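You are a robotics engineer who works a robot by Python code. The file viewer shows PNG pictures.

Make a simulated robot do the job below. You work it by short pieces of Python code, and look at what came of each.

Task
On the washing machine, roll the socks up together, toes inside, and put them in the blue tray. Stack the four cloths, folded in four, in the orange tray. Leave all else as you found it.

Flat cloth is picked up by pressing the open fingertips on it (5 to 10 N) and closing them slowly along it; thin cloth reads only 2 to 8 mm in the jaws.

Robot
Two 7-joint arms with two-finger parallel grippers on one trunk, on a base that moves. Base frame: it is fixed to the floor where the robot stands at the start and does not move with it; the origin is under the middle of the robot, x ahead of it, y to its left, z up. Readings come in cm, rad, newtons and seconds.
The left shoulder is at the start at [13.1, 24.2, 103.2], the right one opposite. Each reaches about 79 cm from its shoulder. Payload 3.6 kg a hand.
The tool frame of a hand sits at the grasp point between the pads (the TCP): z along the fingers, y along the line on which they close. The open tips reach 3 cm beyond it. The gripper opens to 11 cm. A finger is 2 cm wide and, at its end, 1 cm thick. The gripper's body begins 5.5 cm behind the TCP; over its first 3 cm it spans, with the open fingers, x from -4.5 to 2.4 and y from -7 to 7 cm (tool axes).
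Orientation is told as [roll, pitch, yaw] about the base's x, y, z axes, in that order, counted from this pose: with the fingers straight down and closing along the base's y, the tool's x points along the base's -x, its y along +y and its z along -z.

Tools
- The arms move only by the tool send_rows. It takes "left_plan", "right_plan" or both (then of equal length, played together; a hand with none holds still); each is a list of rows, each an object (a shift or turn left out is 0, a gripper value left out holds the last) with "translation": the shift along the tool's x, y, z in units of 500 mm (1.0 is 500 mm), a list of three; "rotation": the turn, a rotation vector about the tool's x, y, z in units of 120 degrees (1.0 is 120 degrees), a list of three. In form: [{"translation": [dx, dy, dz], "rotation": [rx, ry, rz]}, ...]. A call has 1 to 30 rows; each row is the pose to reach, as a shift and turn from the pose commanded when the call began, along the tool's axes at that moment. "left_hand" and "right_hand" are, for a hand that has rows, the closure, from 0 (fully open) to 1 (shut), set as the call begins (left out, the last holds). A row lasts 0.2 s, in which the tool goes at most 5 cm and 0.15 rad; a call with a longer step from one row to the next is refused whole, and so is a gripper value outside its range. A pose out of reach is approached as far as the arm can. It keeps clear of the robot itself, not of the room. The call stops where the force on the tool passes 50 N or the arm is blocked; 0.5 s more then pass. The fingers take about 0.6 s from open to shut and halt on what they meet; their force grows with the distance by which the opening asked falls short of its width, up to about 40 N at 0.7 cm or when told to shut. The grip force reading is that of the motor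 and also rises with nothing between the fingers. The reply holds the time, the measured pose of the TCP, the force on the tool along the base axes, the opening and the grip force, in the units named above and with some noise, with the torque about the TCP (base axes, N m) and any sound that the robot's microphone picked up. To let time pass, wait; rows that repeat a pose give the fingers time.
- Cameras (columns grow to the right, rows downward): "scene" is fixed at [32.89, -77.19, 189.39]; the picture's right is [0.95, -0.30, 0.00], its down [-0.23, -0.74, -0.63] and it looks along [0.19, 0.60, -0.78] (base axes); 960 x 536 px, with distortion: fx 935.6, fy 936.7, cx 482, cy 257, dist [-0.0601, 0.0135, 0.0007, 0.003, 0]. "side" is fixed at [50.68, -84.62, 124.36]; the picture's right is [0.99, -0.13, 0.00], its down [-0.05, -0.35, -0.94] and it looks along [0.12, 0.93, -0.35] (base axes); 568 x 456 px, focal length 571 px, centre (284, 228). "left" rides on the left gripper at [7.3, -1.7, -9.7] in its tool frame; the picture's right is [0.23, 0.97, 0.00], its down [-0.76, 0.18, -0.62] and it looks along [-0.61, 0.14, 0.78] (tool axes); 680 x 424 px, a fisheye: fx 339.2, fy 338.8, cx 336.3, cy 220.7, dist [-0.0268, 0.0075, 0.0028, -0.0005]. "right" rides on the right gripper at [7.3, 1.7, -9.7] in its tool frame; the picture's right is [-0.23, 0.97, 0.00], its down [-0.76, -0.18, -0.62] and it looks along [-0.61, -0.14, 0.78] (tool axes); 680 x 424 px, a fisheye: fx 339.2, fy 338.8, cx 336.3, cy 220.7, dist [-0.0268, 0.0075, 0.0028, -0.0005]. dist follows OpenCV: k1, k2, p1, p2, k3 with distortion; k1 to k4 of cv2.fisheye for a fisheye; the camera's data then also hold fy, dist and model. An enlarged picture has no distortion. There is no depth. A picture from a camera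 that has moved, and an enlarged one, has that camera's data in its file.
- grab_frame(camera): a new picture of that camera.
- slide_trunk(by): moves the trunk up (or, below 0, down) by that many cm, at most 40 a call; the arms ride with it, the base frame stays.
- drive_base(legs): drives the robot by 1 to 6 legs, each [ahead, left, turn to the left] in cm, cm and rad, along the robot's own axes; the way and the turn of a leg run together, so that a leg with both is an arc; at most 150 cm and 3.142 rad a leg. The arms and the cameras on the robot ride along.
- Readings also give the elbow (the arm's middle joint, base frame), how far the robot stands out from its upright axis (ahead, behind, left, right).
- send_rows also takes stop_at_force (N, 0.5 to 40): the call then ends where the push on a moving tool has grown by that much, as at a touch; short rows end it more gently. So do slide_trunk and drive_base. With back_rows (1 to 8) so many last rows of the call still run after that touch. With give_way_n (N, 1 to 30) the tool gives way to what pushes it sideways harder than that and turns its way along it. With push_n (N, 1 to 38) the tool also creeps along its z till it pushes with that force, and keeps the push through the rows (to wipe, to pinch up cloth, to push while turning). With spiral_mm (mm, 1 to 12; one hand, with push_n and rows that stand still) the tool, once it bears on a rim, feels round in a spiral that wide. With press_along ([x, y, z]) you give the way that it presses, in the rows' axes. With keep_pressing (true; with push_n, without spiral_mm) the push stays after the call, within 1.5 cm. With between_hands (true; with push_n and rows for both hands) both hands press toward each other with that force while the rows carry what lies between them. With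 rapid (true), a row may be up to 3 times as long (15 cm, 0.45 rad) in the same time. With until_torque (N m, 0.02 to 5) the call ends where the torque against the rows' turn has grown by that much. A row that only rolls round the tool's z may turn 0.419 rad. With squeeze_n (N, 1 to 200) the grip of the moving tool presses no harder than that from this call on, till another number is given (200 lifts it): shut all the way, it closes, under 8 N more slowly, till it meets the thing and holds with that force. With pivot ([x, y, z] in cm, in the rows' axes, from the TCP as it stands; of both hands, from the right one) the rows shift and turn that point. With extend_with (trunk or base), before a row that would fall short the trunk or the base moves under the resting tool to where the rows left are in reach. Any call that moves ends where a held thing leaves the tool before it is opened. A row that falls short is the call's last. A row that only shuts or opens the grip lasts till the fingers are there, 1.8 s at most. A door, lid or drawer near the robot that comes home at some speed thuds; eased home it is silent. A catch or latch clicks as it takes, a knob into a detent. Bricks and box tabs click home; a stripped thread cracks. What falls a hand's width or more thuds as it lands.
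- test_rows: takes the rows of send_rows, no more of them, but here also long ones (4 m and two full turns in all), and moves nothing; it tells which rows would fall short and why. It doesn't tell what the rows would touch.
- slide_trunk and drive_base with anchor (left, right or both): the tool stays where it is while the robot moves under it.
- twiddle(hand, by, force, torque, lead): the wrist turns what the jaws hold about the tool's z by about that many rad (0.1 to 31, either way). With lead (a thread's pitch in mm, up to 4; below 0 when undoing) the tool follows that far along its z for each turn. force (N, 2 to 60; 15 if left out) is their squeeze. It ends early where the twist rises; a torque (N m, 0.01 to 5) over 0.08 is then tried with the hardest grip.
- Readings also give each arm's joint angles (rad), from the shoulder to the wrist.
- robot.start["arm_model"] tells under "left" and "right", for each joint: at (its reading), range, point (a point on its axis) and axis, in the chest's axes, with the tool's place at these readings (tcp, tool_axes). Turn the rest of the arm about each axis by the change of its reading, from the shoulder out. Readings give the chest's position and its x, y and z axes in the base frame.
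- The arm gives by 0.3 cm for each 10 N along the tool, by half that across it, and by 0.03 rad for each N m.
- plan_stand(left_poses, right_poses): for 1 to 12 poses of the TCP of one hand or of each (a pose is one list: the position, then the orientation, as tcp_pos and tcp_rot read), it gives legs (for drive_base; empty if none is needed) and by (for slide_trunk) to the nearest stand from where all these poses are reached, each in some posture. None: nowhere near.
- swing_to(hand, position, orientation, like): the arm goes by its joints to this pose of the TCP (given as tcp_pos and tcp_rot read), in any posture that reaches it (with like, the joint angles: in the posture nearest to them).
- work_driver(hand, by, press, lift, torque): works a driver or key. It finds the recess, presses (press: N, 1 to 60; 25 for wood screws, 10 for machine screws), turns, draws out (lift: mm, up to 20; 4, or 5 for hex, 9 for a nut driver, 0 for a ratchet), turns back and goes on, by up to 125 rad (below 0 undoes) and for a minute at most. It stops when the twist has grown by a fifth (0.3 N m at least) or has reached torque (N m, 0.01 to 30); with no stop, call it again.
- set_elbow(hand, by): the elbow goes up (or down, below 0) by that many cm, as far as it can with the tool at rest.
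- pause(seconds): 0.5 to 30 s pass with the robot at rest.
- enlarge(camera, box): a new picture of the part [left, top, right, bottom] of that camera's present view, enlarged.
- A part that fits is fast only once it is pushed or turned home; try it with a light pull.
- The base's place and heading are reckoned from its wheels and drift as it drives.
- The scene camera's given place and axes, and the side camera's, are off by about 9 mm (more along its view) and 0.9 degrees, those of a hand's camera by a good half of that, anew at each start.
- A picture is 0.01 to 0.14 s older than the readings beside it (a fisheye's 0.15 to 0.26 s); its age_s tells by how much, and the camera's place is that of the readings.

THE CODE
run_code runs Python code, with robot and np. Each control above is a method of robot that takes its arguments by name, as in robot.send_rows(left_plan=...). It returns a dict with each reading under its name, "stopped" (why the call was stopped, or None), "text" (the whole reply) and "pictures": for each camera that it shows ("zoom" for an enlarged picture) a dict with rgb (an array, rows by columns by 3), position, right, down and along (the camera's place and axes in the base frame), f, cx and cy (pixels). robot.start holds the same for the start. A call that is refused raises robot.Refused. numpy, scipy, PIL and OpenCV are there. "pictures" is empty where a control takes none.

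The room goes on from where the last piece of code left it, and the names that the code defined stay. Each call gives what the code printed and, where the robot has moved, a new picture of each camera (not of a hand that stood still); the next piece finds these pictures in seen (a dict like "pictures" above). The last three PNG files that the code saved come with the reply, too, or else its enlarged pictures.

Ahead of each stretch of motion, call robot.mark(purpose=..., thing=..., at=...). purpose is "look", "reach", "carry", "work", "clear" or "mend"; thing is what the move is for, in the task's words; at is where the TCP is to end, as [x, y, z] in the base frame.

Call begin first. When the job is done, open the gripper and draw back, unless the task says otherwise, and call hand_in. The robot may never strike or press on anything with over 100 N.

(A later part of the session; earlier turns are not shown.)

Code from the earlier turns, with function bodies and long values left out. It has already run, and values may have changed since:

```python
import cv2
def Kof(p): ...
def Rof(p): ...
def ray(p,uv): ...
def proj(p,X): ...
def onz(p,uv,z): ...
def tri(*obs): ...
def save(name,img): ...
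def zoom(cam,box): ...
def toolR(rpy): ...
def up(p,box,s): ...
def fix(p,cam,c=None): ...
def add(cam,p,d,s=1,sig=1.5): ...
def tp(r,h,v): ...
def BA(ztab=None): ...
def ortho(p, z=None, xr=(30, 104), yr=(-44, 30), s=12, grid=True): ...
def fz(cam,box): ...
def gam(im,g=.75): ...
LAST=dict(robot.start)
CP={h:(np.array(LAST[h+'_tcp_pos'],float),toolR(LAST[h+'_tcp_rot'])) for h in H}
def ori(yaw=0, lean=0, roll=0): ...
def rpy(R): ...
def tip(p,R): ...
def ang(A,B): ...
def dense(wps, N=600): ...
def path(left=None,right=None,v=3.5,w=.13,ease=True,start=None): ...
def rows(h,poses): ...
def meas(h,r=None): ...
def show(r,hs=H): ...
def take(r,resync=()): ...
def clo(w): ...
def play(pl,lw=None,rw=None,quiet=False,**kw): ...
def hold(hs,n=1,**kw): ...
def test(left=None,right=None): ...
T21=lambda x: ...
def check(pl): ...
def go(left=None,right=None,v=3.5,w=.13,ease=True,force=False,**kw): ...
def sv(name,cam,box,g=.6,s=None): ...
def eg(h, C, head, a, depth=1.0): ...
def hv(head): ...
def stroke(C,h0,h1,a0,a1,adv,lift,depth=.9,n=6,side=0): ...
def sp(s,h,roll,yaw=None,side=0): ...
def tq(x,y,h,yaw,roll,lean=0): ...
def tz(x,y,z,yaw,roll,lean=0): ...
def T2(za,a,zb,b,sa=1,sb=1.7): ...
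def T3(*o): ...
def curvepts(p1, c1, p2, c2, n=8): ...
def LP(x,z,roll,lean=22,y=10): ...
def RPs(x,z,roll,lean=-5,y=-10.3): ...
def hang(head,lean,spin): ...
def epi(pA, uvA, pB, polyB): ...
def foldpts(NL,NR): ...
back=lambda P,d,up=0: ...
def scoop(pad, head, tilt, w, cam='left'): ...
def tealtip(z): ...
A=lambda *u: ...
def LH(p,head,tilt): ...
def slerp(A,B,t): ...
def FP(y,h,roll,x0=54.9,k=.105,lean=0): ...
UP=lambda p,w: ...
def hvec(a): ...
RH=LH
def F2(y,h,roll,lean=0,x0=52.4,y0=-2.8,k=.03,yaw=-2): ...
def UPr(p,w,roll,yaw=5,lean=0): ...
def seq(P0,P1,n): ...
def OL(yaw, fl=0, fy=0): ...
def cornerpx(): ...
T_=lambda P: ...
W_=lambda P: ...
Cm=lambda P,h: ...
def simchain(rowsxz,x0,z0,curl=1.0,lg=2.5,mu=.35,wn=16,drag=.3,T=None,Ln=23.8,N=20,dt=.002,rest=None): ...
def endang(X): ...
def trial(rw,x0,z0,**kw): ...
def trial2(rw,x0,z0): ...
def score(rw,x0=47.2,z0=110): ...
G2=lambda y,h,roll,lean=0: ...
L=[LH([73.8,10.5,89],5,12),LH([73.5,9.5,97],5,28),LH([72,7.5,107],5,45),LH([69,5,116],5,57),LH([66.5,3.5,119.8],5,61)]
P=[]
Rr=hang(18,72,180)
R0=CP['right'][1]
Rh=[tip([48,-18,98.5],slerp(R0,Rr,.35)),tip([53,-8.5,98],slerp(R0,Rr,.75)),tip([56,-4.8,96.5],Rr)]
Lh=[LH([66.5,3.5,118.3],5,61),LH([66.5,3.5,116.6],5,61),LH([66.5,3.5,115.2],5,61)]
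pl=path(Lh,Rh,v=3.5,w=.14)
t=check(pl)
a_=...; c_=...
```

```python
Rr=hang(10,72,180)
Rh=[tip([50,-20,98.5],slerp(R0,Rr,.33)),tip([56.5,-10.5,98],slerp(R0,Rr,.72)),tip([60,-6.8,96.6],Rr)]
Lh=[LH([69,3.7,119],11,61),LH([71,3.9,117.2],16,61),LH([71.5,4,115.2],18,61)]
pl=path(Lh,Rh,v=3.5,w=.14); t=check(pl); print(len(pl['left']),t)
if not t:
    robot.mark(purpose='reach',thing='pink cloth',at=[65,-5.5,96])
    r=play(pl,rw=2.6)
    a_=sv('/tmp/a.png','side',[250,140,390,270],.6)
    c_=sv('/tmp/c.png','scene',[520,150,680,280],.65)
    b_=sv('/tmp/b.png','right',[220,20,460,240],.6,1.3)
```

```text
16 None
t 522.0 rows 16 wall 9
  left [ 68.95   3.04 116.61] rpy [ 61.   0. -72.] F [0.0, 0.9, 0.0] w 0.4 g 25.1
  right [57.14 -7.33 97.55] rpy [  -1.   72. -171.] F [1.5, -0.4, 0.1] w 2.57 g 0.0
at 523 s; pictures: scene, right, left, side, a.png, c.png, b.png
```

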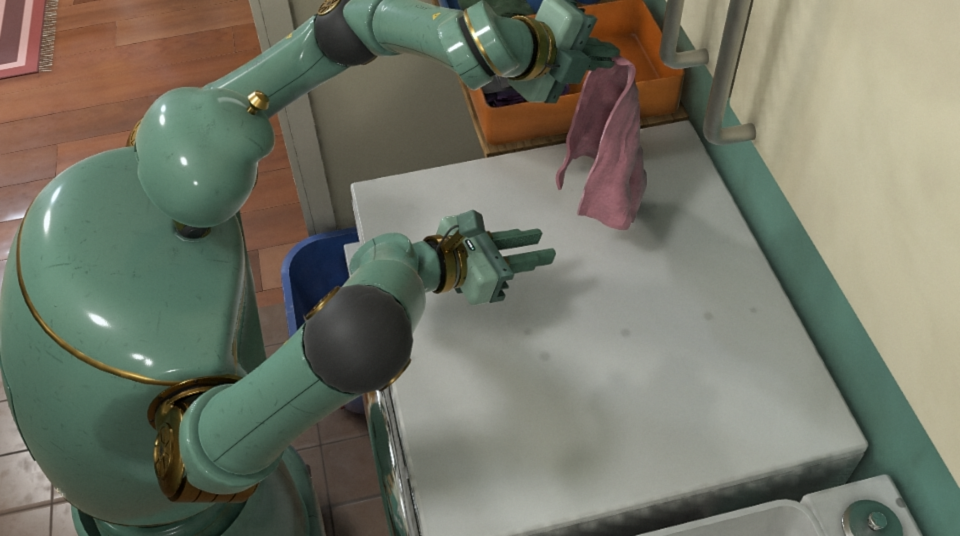

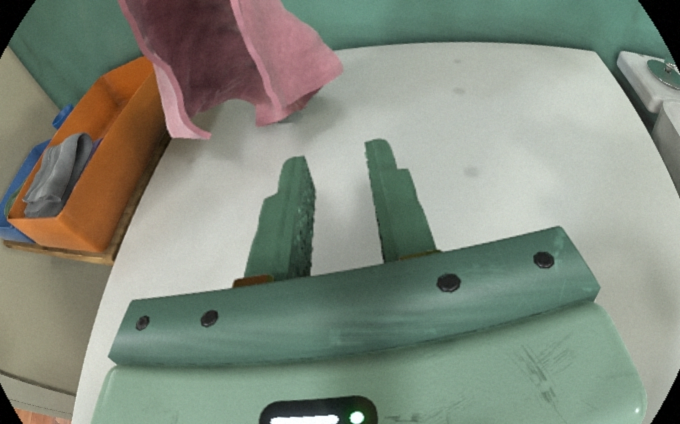

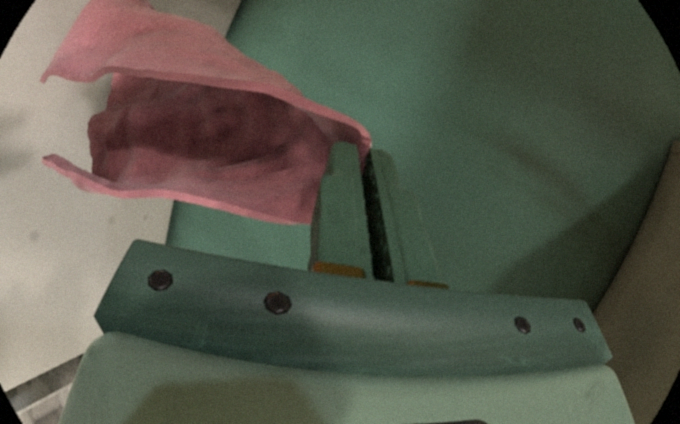

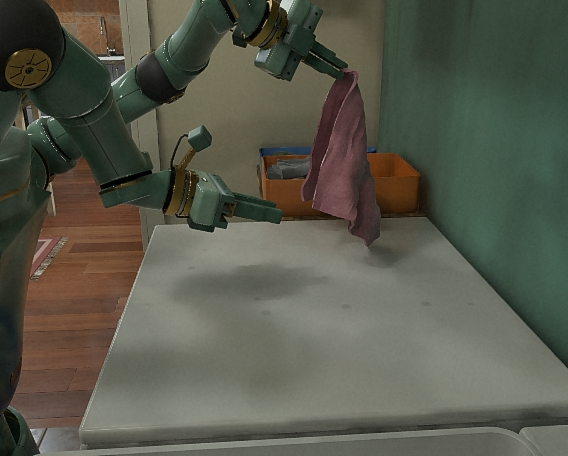

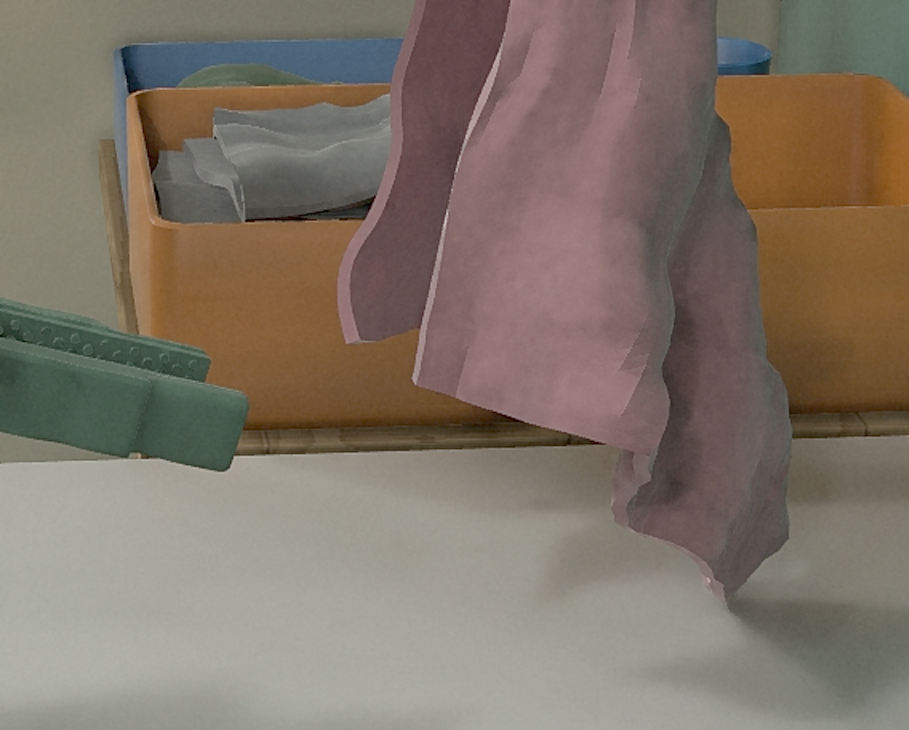

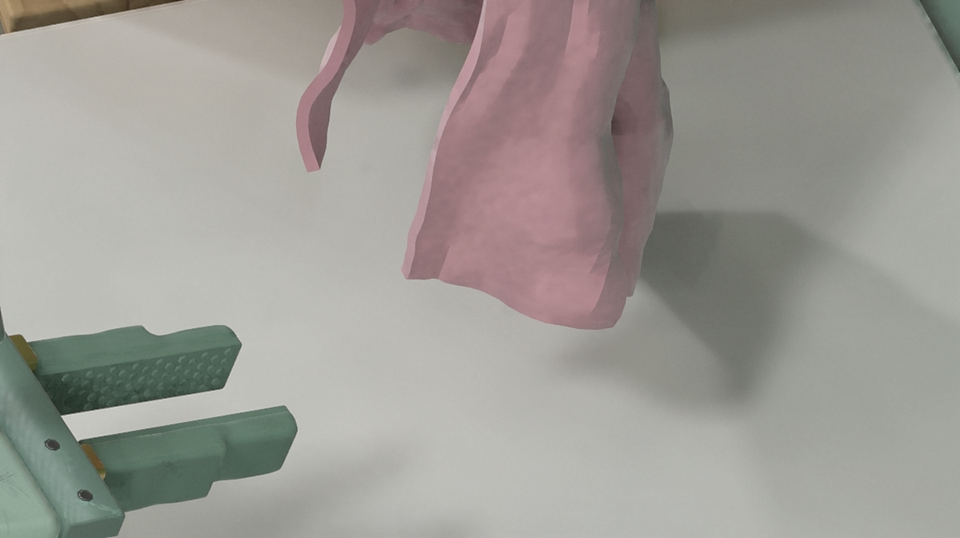

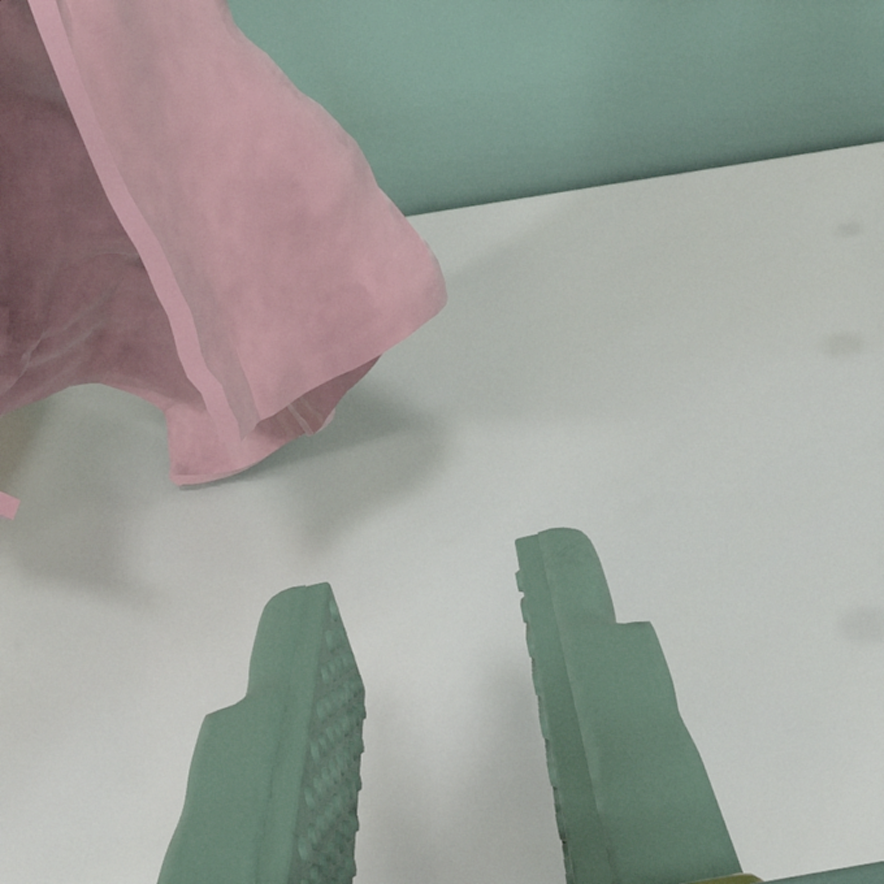

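```python
a_=sv('/tmp/a.png','side',[290,160,370,240],.6)
c_=sv('/tmp/c.png','scene',[560,175,660,245],.65)
b_=sv('/tmp/b.png','right',[220,20,460,240],.6,1.3)
q=robot.grab_frame(camera='side'); print(q['text'][:200])
```

```text
taken
at 525 s; pictures: a.png, c.png, b.png
```

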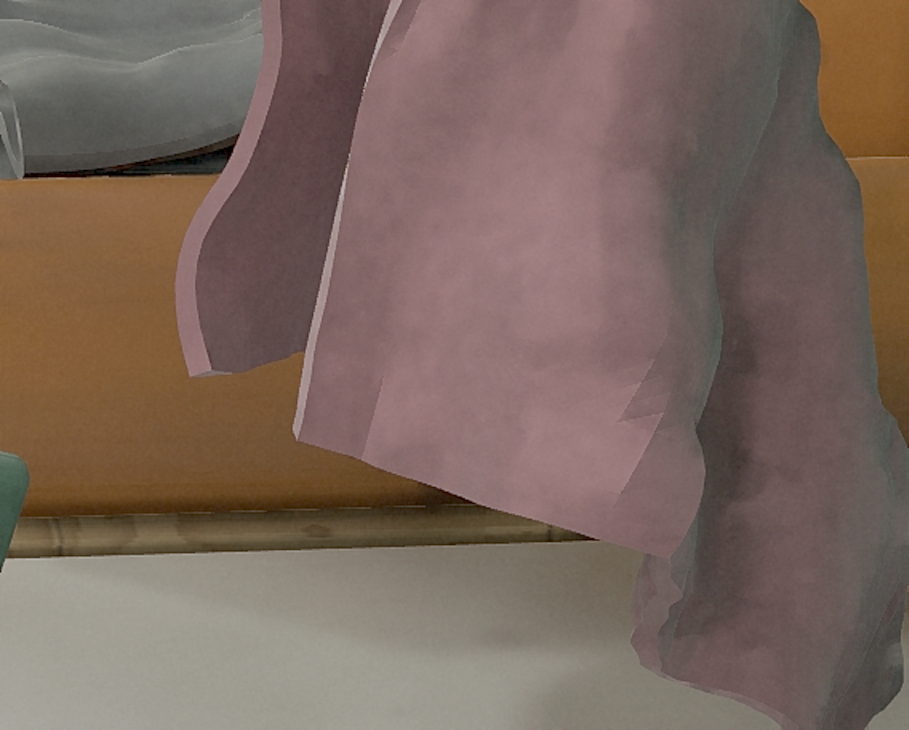

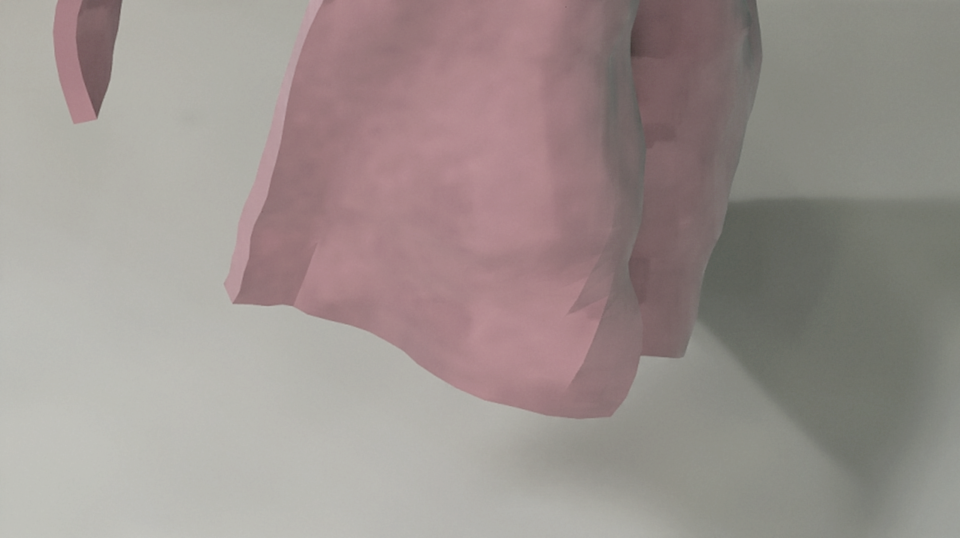

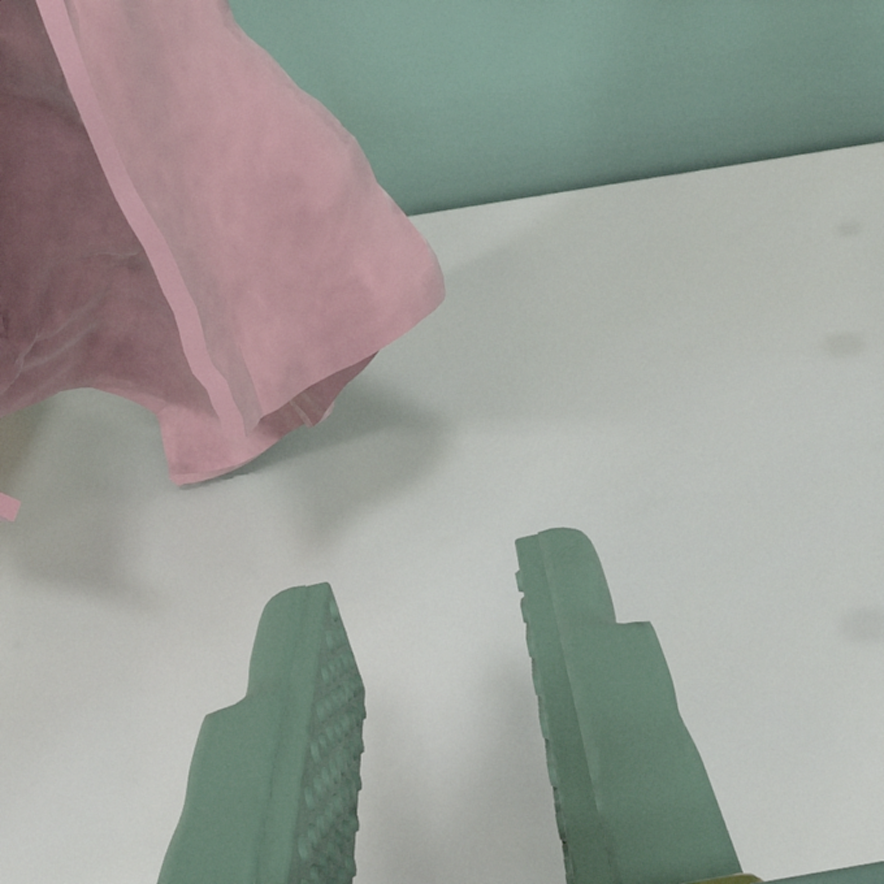

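```python
Cp=tri((a_,(298/1.6,439/1.6)),(c_,(233,302)),(b_,(246/1.3,436/1.3))); print('corner',Cp)
print('h2 1',tri((a_,(364/1.6,459/1.6)),(c_,(294,306)),(b_,(259/1.3,420/1.3))))
print('h2 far',tri((a_,(617/1.6,508/1.6)),(c_,(567,392))))
print(curvepts(a_,np.array([(298,439),(364,459),(470,503),(570,527),(670,557)])/1.6,c_,[(233,302),(294,306),(360,326),(403,350),(420,367),(487,402),(570,417),(612,415)],6))
print(curvepts(a_,np.array([(300,439),(318,330),(345,200),(375,70)])/1.6,c_,[(233,302),(250,237),(278,160),(290,80),(322,0)],5))
```

```text
corner (array([65.75, -2.41, 95.41]), array([0.2 , 0.06, 0.22]))
h2 1 (array([66.9 , -2.32, 94.91]), array([0.14, 0.08, 0.22]))
h2 far (array([70.55, -5.56, 94.86]), array([0.04, 0.04]))
[[65.76 -2.19 95.14  0.05]
 [67.02 -2.31 94.69  0.  ]
 [68.15 -2.96 94.32  0.01]
 [69.07 -4.68 94.49  0.  ]
 [70.19 -5.44 94.36  0.  ]
 [71.45 -5.54 93.93  0.01]]
[[ 65.78  -2.18  95.13   0.01]
 [ 66.02  -2.16  96.78   0.  ]
 [ 66.29  -2.26  98.43   0.  ]
 [ 66.73  -1.58  99.83   0.01]
 [ 67.04  -1.69 101.44   0.01]]
at 525 s; pictures: none, as the robot has not moved
```

```python
Cp=np.array([65.75,-2.25,95.25]); bis=np.array([.82,-.2,.52])
Rr=hang(-6,90,180)
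Pr=tip(Cp+2.0*bis+[.2,0,-.1],Rr)
t=check(path(None,[back(Pr,4.6),Pr])); print(t,T_(Pr))
if not t:
    robot.mark(purpose='reach',thing='pink cloth',at=Pr[0].round(1).tolist())
    r=go(right=[back(Pr,4.4)],v=2.5,w=.12)
    a_=sv('/tmp/a.png','side',[270,165,350,240],.6)
    c_=sv('/tmp/c.png','scene',[530,175,640,250],.65)
    b_=sv('/tmp/b.png','right',[250,50,430,220],.6,1.3)
```

```text
right hand would fall short: row 2, 3 (row 2: joint 1, 5 at its end (1 is at the shoulder); short by 1.1 cm and 0.07 rad; another posture of the arm reaches the last pose; with extend_with the robot looks for a place from which the rows are in reach) [67.59 -2.65 96.19]
at 525 s; pictures: scene, side
```

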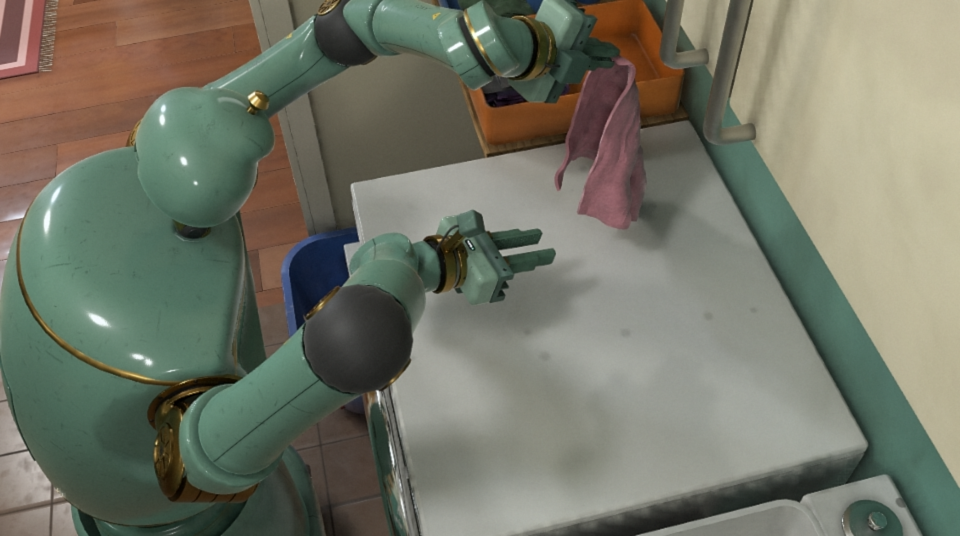

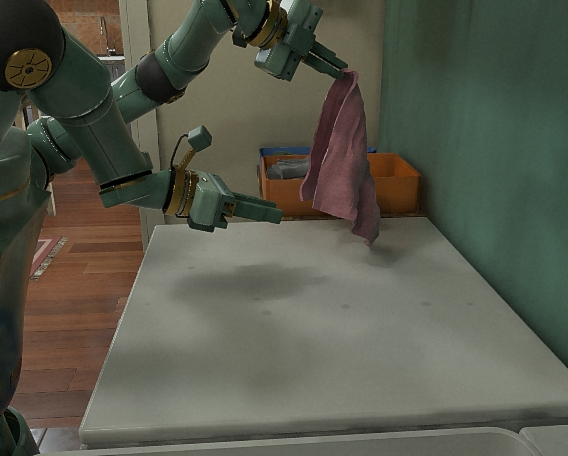

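```python
print(LAST['right_joint angles'],LAST['right_elbow'])
for hd in (-6,0,6):
    for ln in (90,84,78):
        Rr=hang(hd,ln,180); Pr=tip(Cp+2.0*bis+[.2,0,-.1],Rr)
        t=check(path(None,[back(Pr,4.4),Pr],v=2.5,w=.12)); print(hd,ln,t[:110] if t else 'ok')
```

```text
[2.962, 0.305, -2.318, 2.37, -2.855, 1.314, 1.929] [33.5, -31.48, 122.48]
-6 90 right hand would fall short: row 2, 3, 4 (row 2: joint 1, 5 at its end (1 is at the shoulder); short by 1.1 cm
-6 84 ok
-6 78 ok
0 90 right hand would fall short: row 1, 2, 3, 4, 5, 6 (row 1: joint 1, 5 at its end (1 is at the shoulder); short 
0 84 right hand would fall short: row 2, 3 (row 2: joint 1, 5 at its end (1 is at the shoulder); short by 0.4 cm an
0 78 ok
6 90 right hand would fall short: row 1, 2, 3, 4, 5, 6 (row 1: joint 1, 5 at its end (1 is at the shoulder); short 
6 84 right hand would fall short: row 1, 2, 3, 4, 5 (row 1: joint 1, 5 at its end (1 is at the shoulder); short by 
6 78 ok
at 525 s; pictures: scene, side
```

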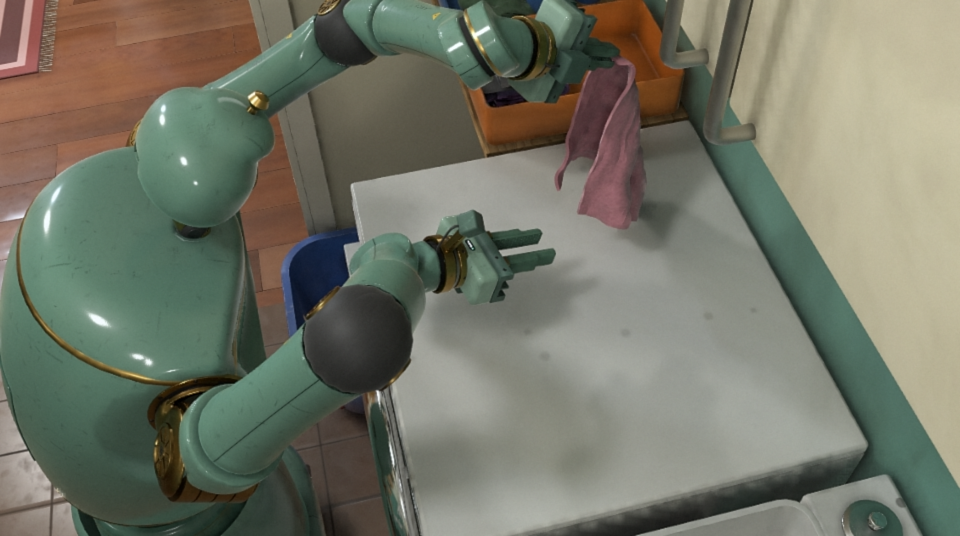

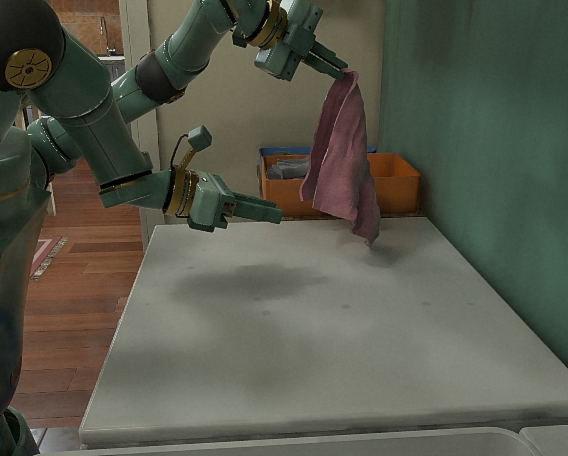

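```python
Rr=hang(-7,84,180); Pr=tip(Cp+2.0*bis+[.2,0,-.15],Rr)
robot.mark(purpose='reach',thing='pink cloth',at=Pr[0].round(1).tolist())
r=go(right=[back(Pr,4.2)],v=2.5,w=.12)
a_=sv('/tmp/a.png','side',[270,165,350,240],.6)
c_=sv('/tmp/c.png','scene',[530,175,640,250],.65)
b_=sv('/tmp/b.png','right',[250,50,430,220],.6,1.3)
```

```text
t 526.2 rows 5 wall 4
  right [60.47 -1.83 96.81] rpy [ -1.  84. 172.] F [1.8, -0.9, -0.5] w 2.57 g 0.1
at 527 s; pictures: scene, right, side, a.png, c.png, b.png
```

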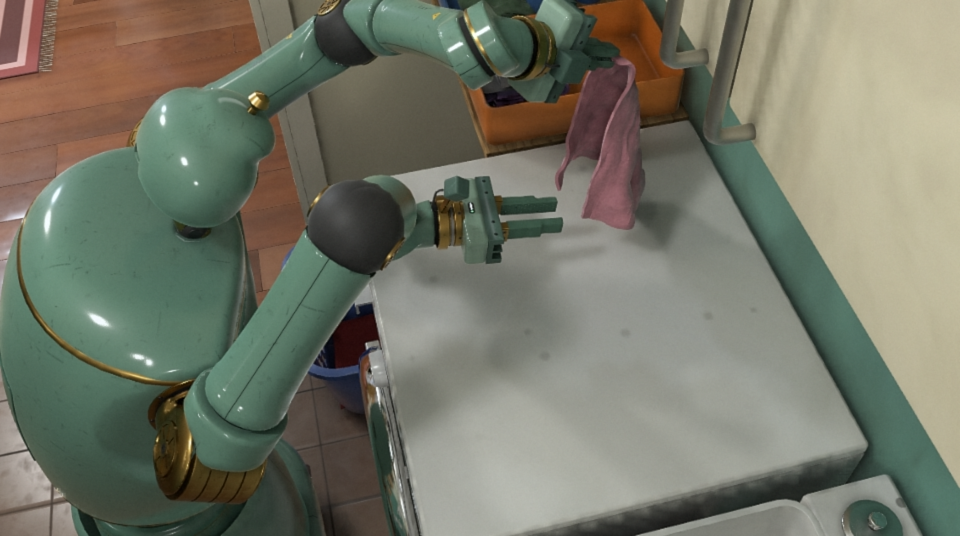

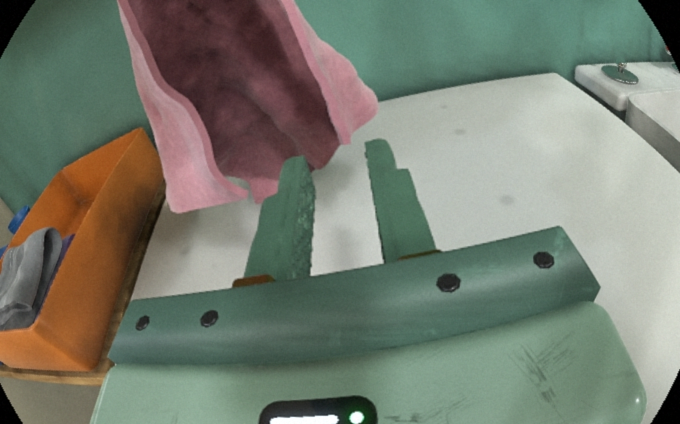

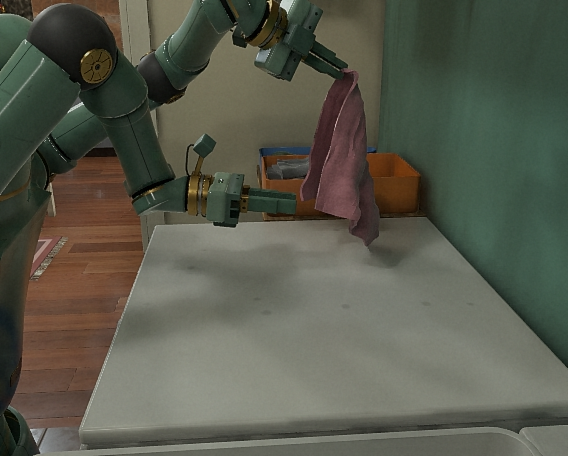

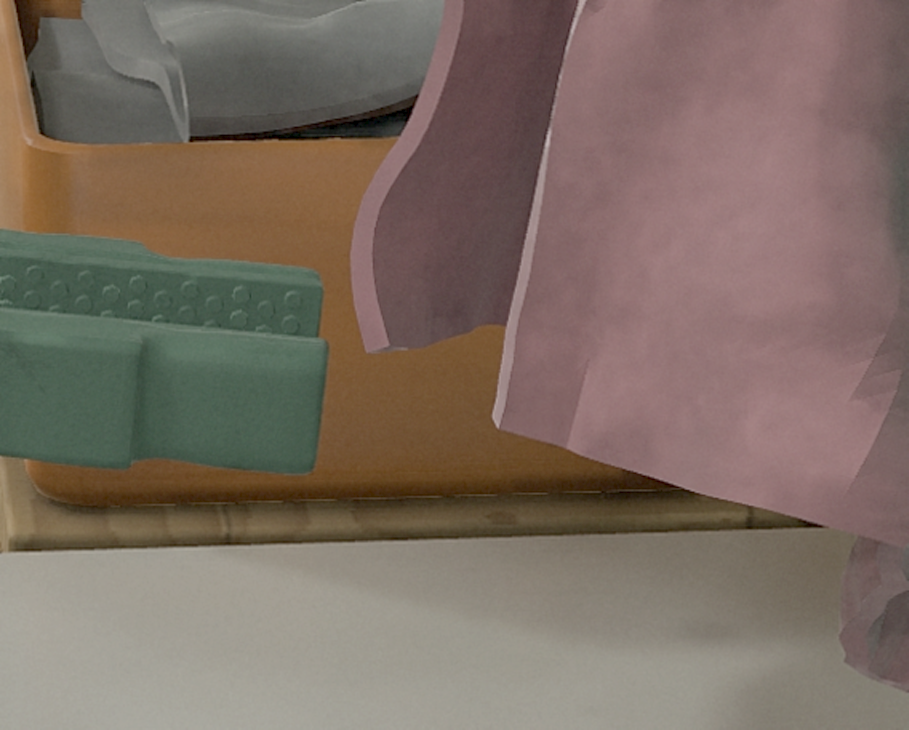

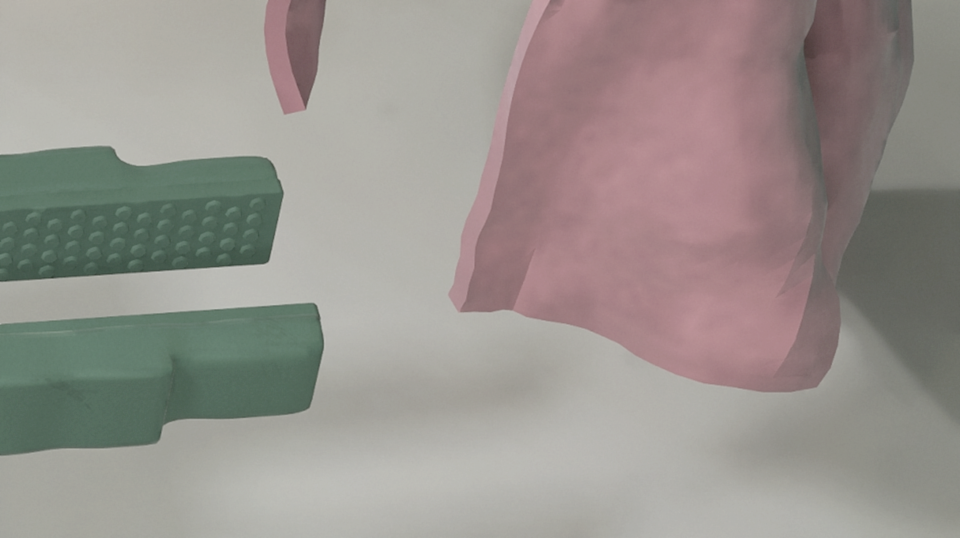

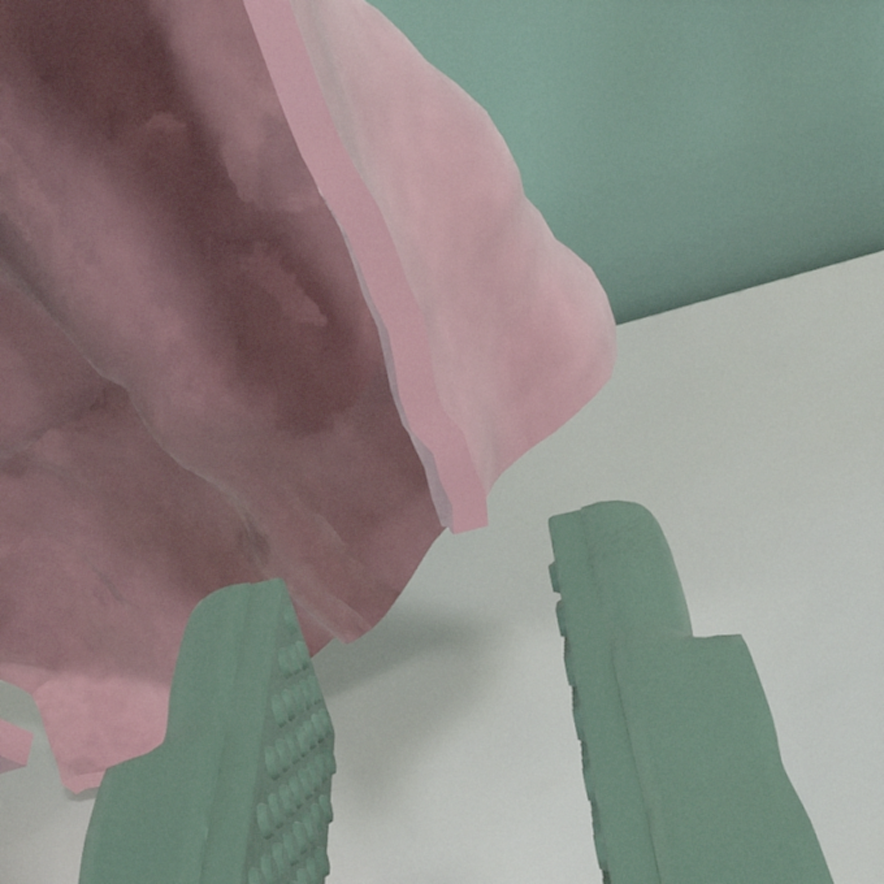

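```python
P0,R0=meas('right'); T0=P0+3*R0[:,2]
c3=tri((b_,(470/1.3,529/1.3)),(a_,(496/1.6,424/1.6)),(c_,(455,303))); print(c3,R0.T@(c3[0]-T0))
u1=tri((a_,(322/1.6,278/1.6)),(c_,(282,192)))[0]; u2=tri((a_,(326/1.6,337/1.6)),(c_,(316,303)))[0]; m=(u1+u2)/2
c2=tri((a_,(496/1.6,424/1.6)),(c_,(455,303)))[0]; print('top edge rel',R0.T@(m-T0),'corner rel',R0.T@(c2-m)+[1,0,0])
```

```text
(array([65.95, -3.02, 95.55]), array([0.31, 0.24, 0.09])) [-0.67  0.53  2.69]
top edge rel [ 0.66  0.19 -0.35] corner rel [-0.53  0.32  3.  ]
at 527 s; pictures: none, as the robot has not moved
```

```python
Pr2=(CP['right'][0]+Rr@np.array([.2,.55,4.9]),Rr)
r=go(right=[(Pr2[0]-2.8*Rr[:,2],Rr),Pr2],v=1.7)
r=hold(['right'],3,rw=0,squeeze_n=24)
a_=sv('/tmp/a.png','side',[280,165,360,240],.6)
b_=sv('/tmp/b.png','right',[250,50,430,220],.6,1.3)
print(np.linalg.norm(T_(CP['left'])-T_(CP['right'])))
```

```text
t 527.9 rows 4 wall 3
  right [65.21 -2.96 96.46] rpy [  1.  84. 175.] F [1.7, -0.3, -0.5] w 2.57 g 0.0
t 530.0 rows 3 wall 5
  right [65.3  -2.97 96.48] rpy [  2.  84. 175.] F [1.9, -0.4, -0.5] w 0.31 g 25.0
20.547868822228132
at 530 s; pictures: scene, right, side, a.png, b.png
```

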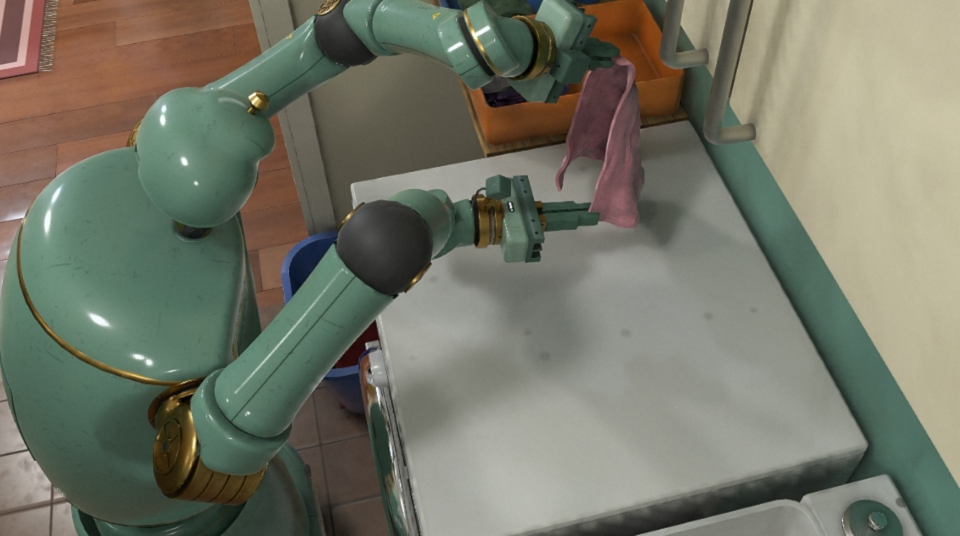

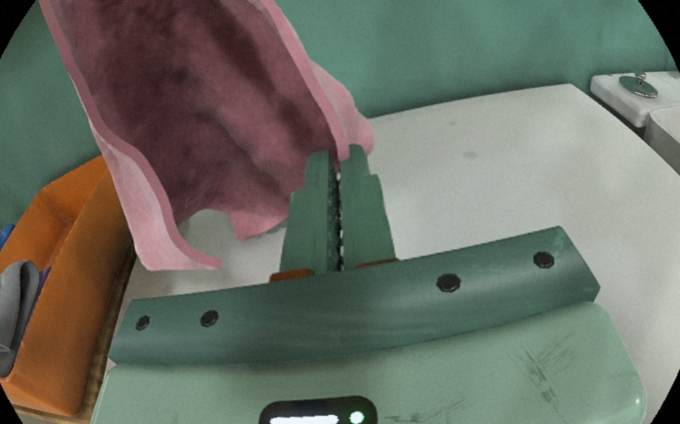

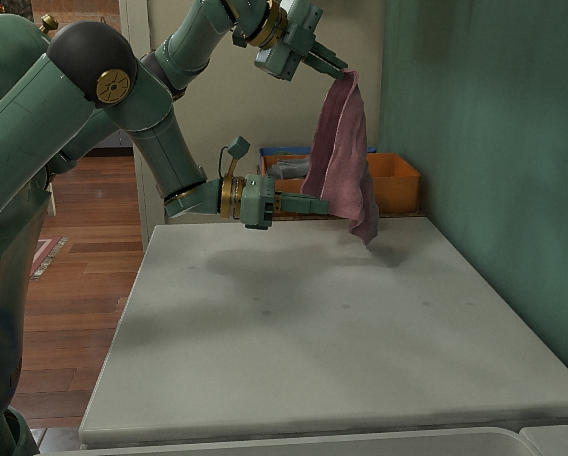

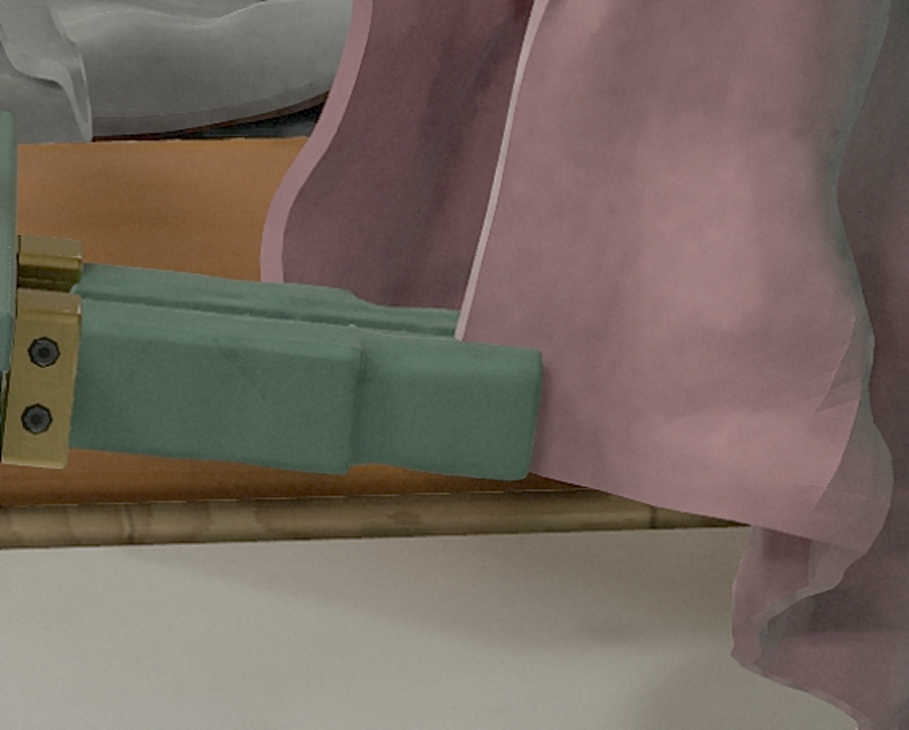

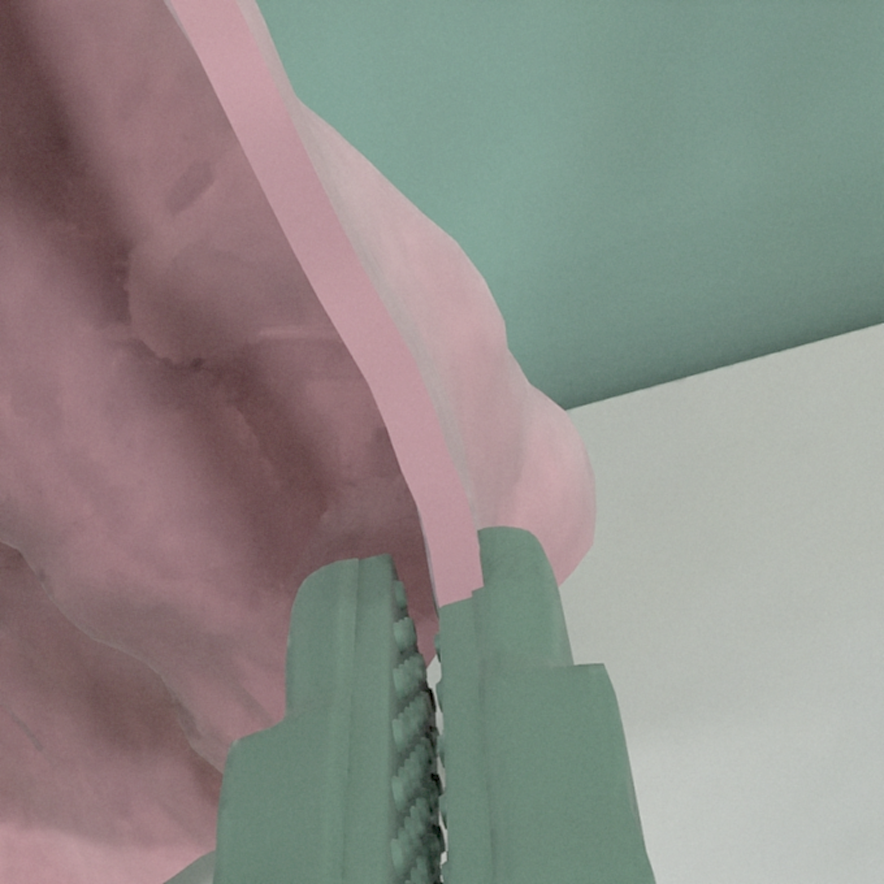

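```python
Lq=LH([47.8,18.4,110.6],-58,42); Rq=RH([47.8,-2.0,110.6],42,30)
Ra,Rb=CP['left'][1],CP['right'][1]
L=[tip([65.5,10,114.5],slerp(Ra,Lq[1],.33)),tip([56.5,15.8,112.8],slerp(Ra,Lq[1],.68)),Lq]
R=[tip([63.5,-4,100.3],slerp(Rb,Rq[1],.33)),tip([55.5,-3.3,106.3],slerp(Rb,Rq[1],.68)),Rq]
pl=path(L,R,v=2.2,w=.12); t=check(pl); print(len(pl['left']),t)
print([round(float(np.linalg.norm(T_(a)-T_(b))),1) for a,b in zip(pl['left'],pl['right'])])
print([round(float(np.linalg.norm(W_(a)-W_(b))),1) for a,b in zip(pl['left'],pl['right'])])
def bodypts(P,h):
    q=[[x,y,z] for x in (-4.5,2.4) for y in (-7,0,7) for z in (-5.5,-10)]+[[7.3,-1.7 if h=='left' else 1.7,-9.7],[0,0,-19],[0,0,3],[0,0,-2]]
    return P[0]+np.array(q)@P[1].T
print([round(float(np.linalg.norm(bodypts(a,'left')[:,None]-bodypts(b,'right')[None],axis=2).min()),1) for a,b in zip(pl['left'],pl['right'])])
```

```text
21 right hand would fall short: row 4, 5, 6, 7, 8, 9, 10, 11, 12, 13, 14, 15 (row 4: joint 1, 5 at its end (1 is at the shoulder); short by 1.0 cm and 0.122 rad; another posture of the arm reaches the last pose; with extend_with the robot looks for a place from which the rows are in reach)
[20.5, 20.4, 20.3, 20.3, 20.2, 20.1, 20.0, 19.9, 19.9, 19.8, 19.8, 19.9, 20.1, 20.2, 20.3, 20.4, 20.4, 20.5, 20.4, 20.4, 20.4]
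[27.8, 27.6, 27.6, 28.1, 28.7, 29.6, 30.7, 31.8, 33.0, 34.2, 35.4, 36.7, 37.9, 38.9, 39.7, 40.3, 40.7, 40.9, 40.8, 40.5, 40.3]
[9.9, 9.3, 9.1, 9.4, 10.1, 11.1, 12.2, 13.4, 14.7, 15.9, 16.4, 17.1, 17.7, 17.7, 17.6, 17.5, 17.4, 17.2, 16.9, 16.2, 15.9]
at 530 s; pictures: scene, side
```

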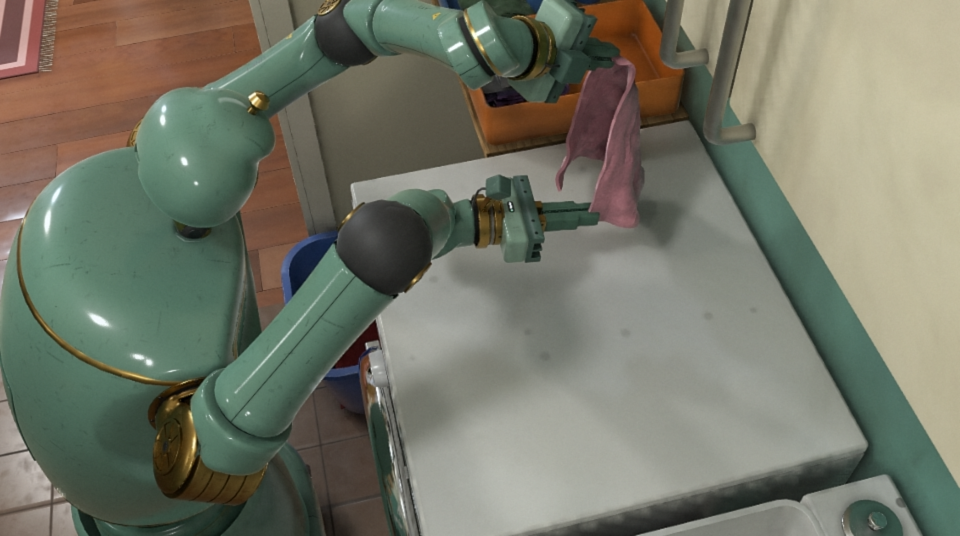

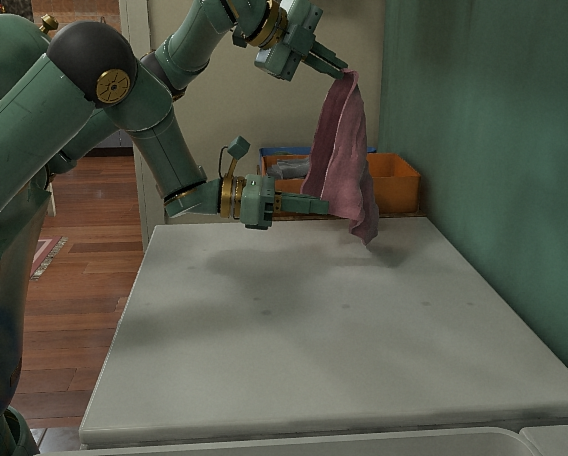

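```python
def tryspread(x1,x2,f1,f2,hd1):
    R1=slerp(hang(hd1,62,180),Rq[1],f1); R2=slerp(hang(hd1,62,180),Rq[1],f2)
    L=[tip([x1+1,11.3,112],slerp(Ra,Lq[1],.33)),tip([x2,16.5,110.5],slerp(Ra,Lq[1],.68)),Lq]
    R=[tip([x1,-3.6,98.6],R1),tip([x2,-3.1,105.3],R2),Rq]
    return path(L,R,v=2.3,w=.125)
for a_1 in ((67.5,59,.12,.58,5),(68,61,.15,.65,10),(68,62,.1,.6,20),(68,63,.2,.75,10)):
    pl=tryspread(*a_1); t=check(pl); print(a_1,len(pl['left']),t[:120] if t else 'ok')
    print('  ',max(round(float(np.linalg.norm(T_(a)-T_(b))),1) for a,b in zip(pl['left'],pl['right'])),min(round(float(np.linalg.norm(bodypts(a,'left')[:,None]-bodypts(b,'right')[None],axis=2).min()),1) for a,b in zip(pl['left'],pl['right'])))
```

```text
(67.5, 59, 0.12, 0.58, 5) 21 ok
   20.6 8.0
(68, 61, 0.15, 0.65, 10) 22 ok
   20.5 8.1
(68, 62, 0.1, 0.6, 20) 22 ok
   20.5 8.4
(68, 63, 0.2, 0.75, 10) 24 ok
   20.4 8.1
at 530 s; pictures: scene, side
```

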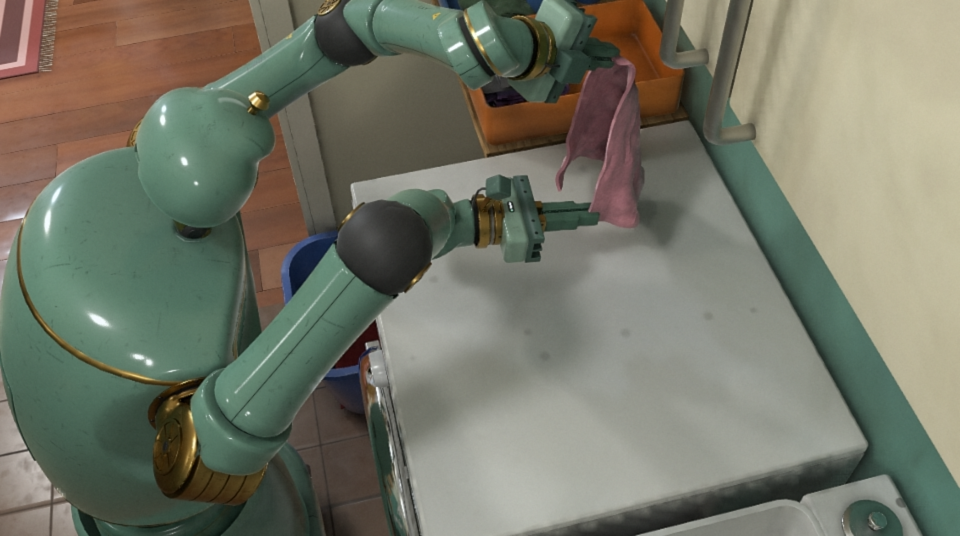

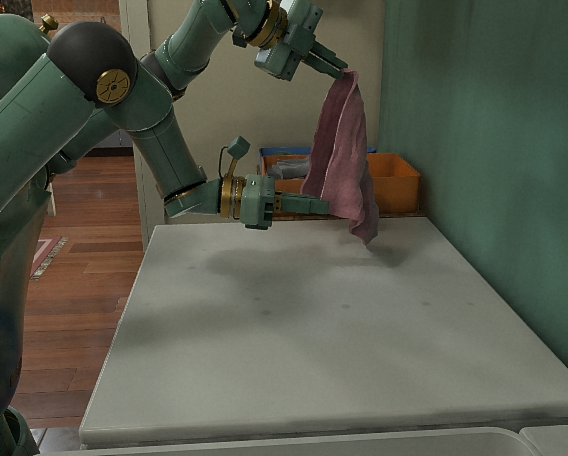

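```python
pl=tryspread(68,61,.15,.65,12); assert not check(pl)
robot.mark(purpose='work',thing='pink cloth',at=Lq[0].round(1).tolist())
r=play(pl)
ims=[]
for i in range(6):
    q=robot.grab_frame(camera='side'); ims.append(q['pictures']['side']['rgb'][110:290,165:245])
save('/tmp/a.png',gam(cv2.resize(np.hstack(ims),None,fx=2.2,fy=2.2,interpolation=cv2.INTER_CUBIC),.6))
l_=sv('/tmp/b.png','left',[290,90,430,230],.55,1.2)
```

```text
t 534.9 rows 22 wall 17
  left [ 46.72  20.11 112.76] rpy [  42.    0. -148.] F [0.2, 0.5, -0.5] w 0.4 g 24.7
  right [ 46.63  -3.02 113.14] rpy [ 30.   0. -48.] F [0.7, 0.0, 0.4] w 0.28 g 23.4
at 536 s; pictures: scene, right, left, side, a.png, b.png
```

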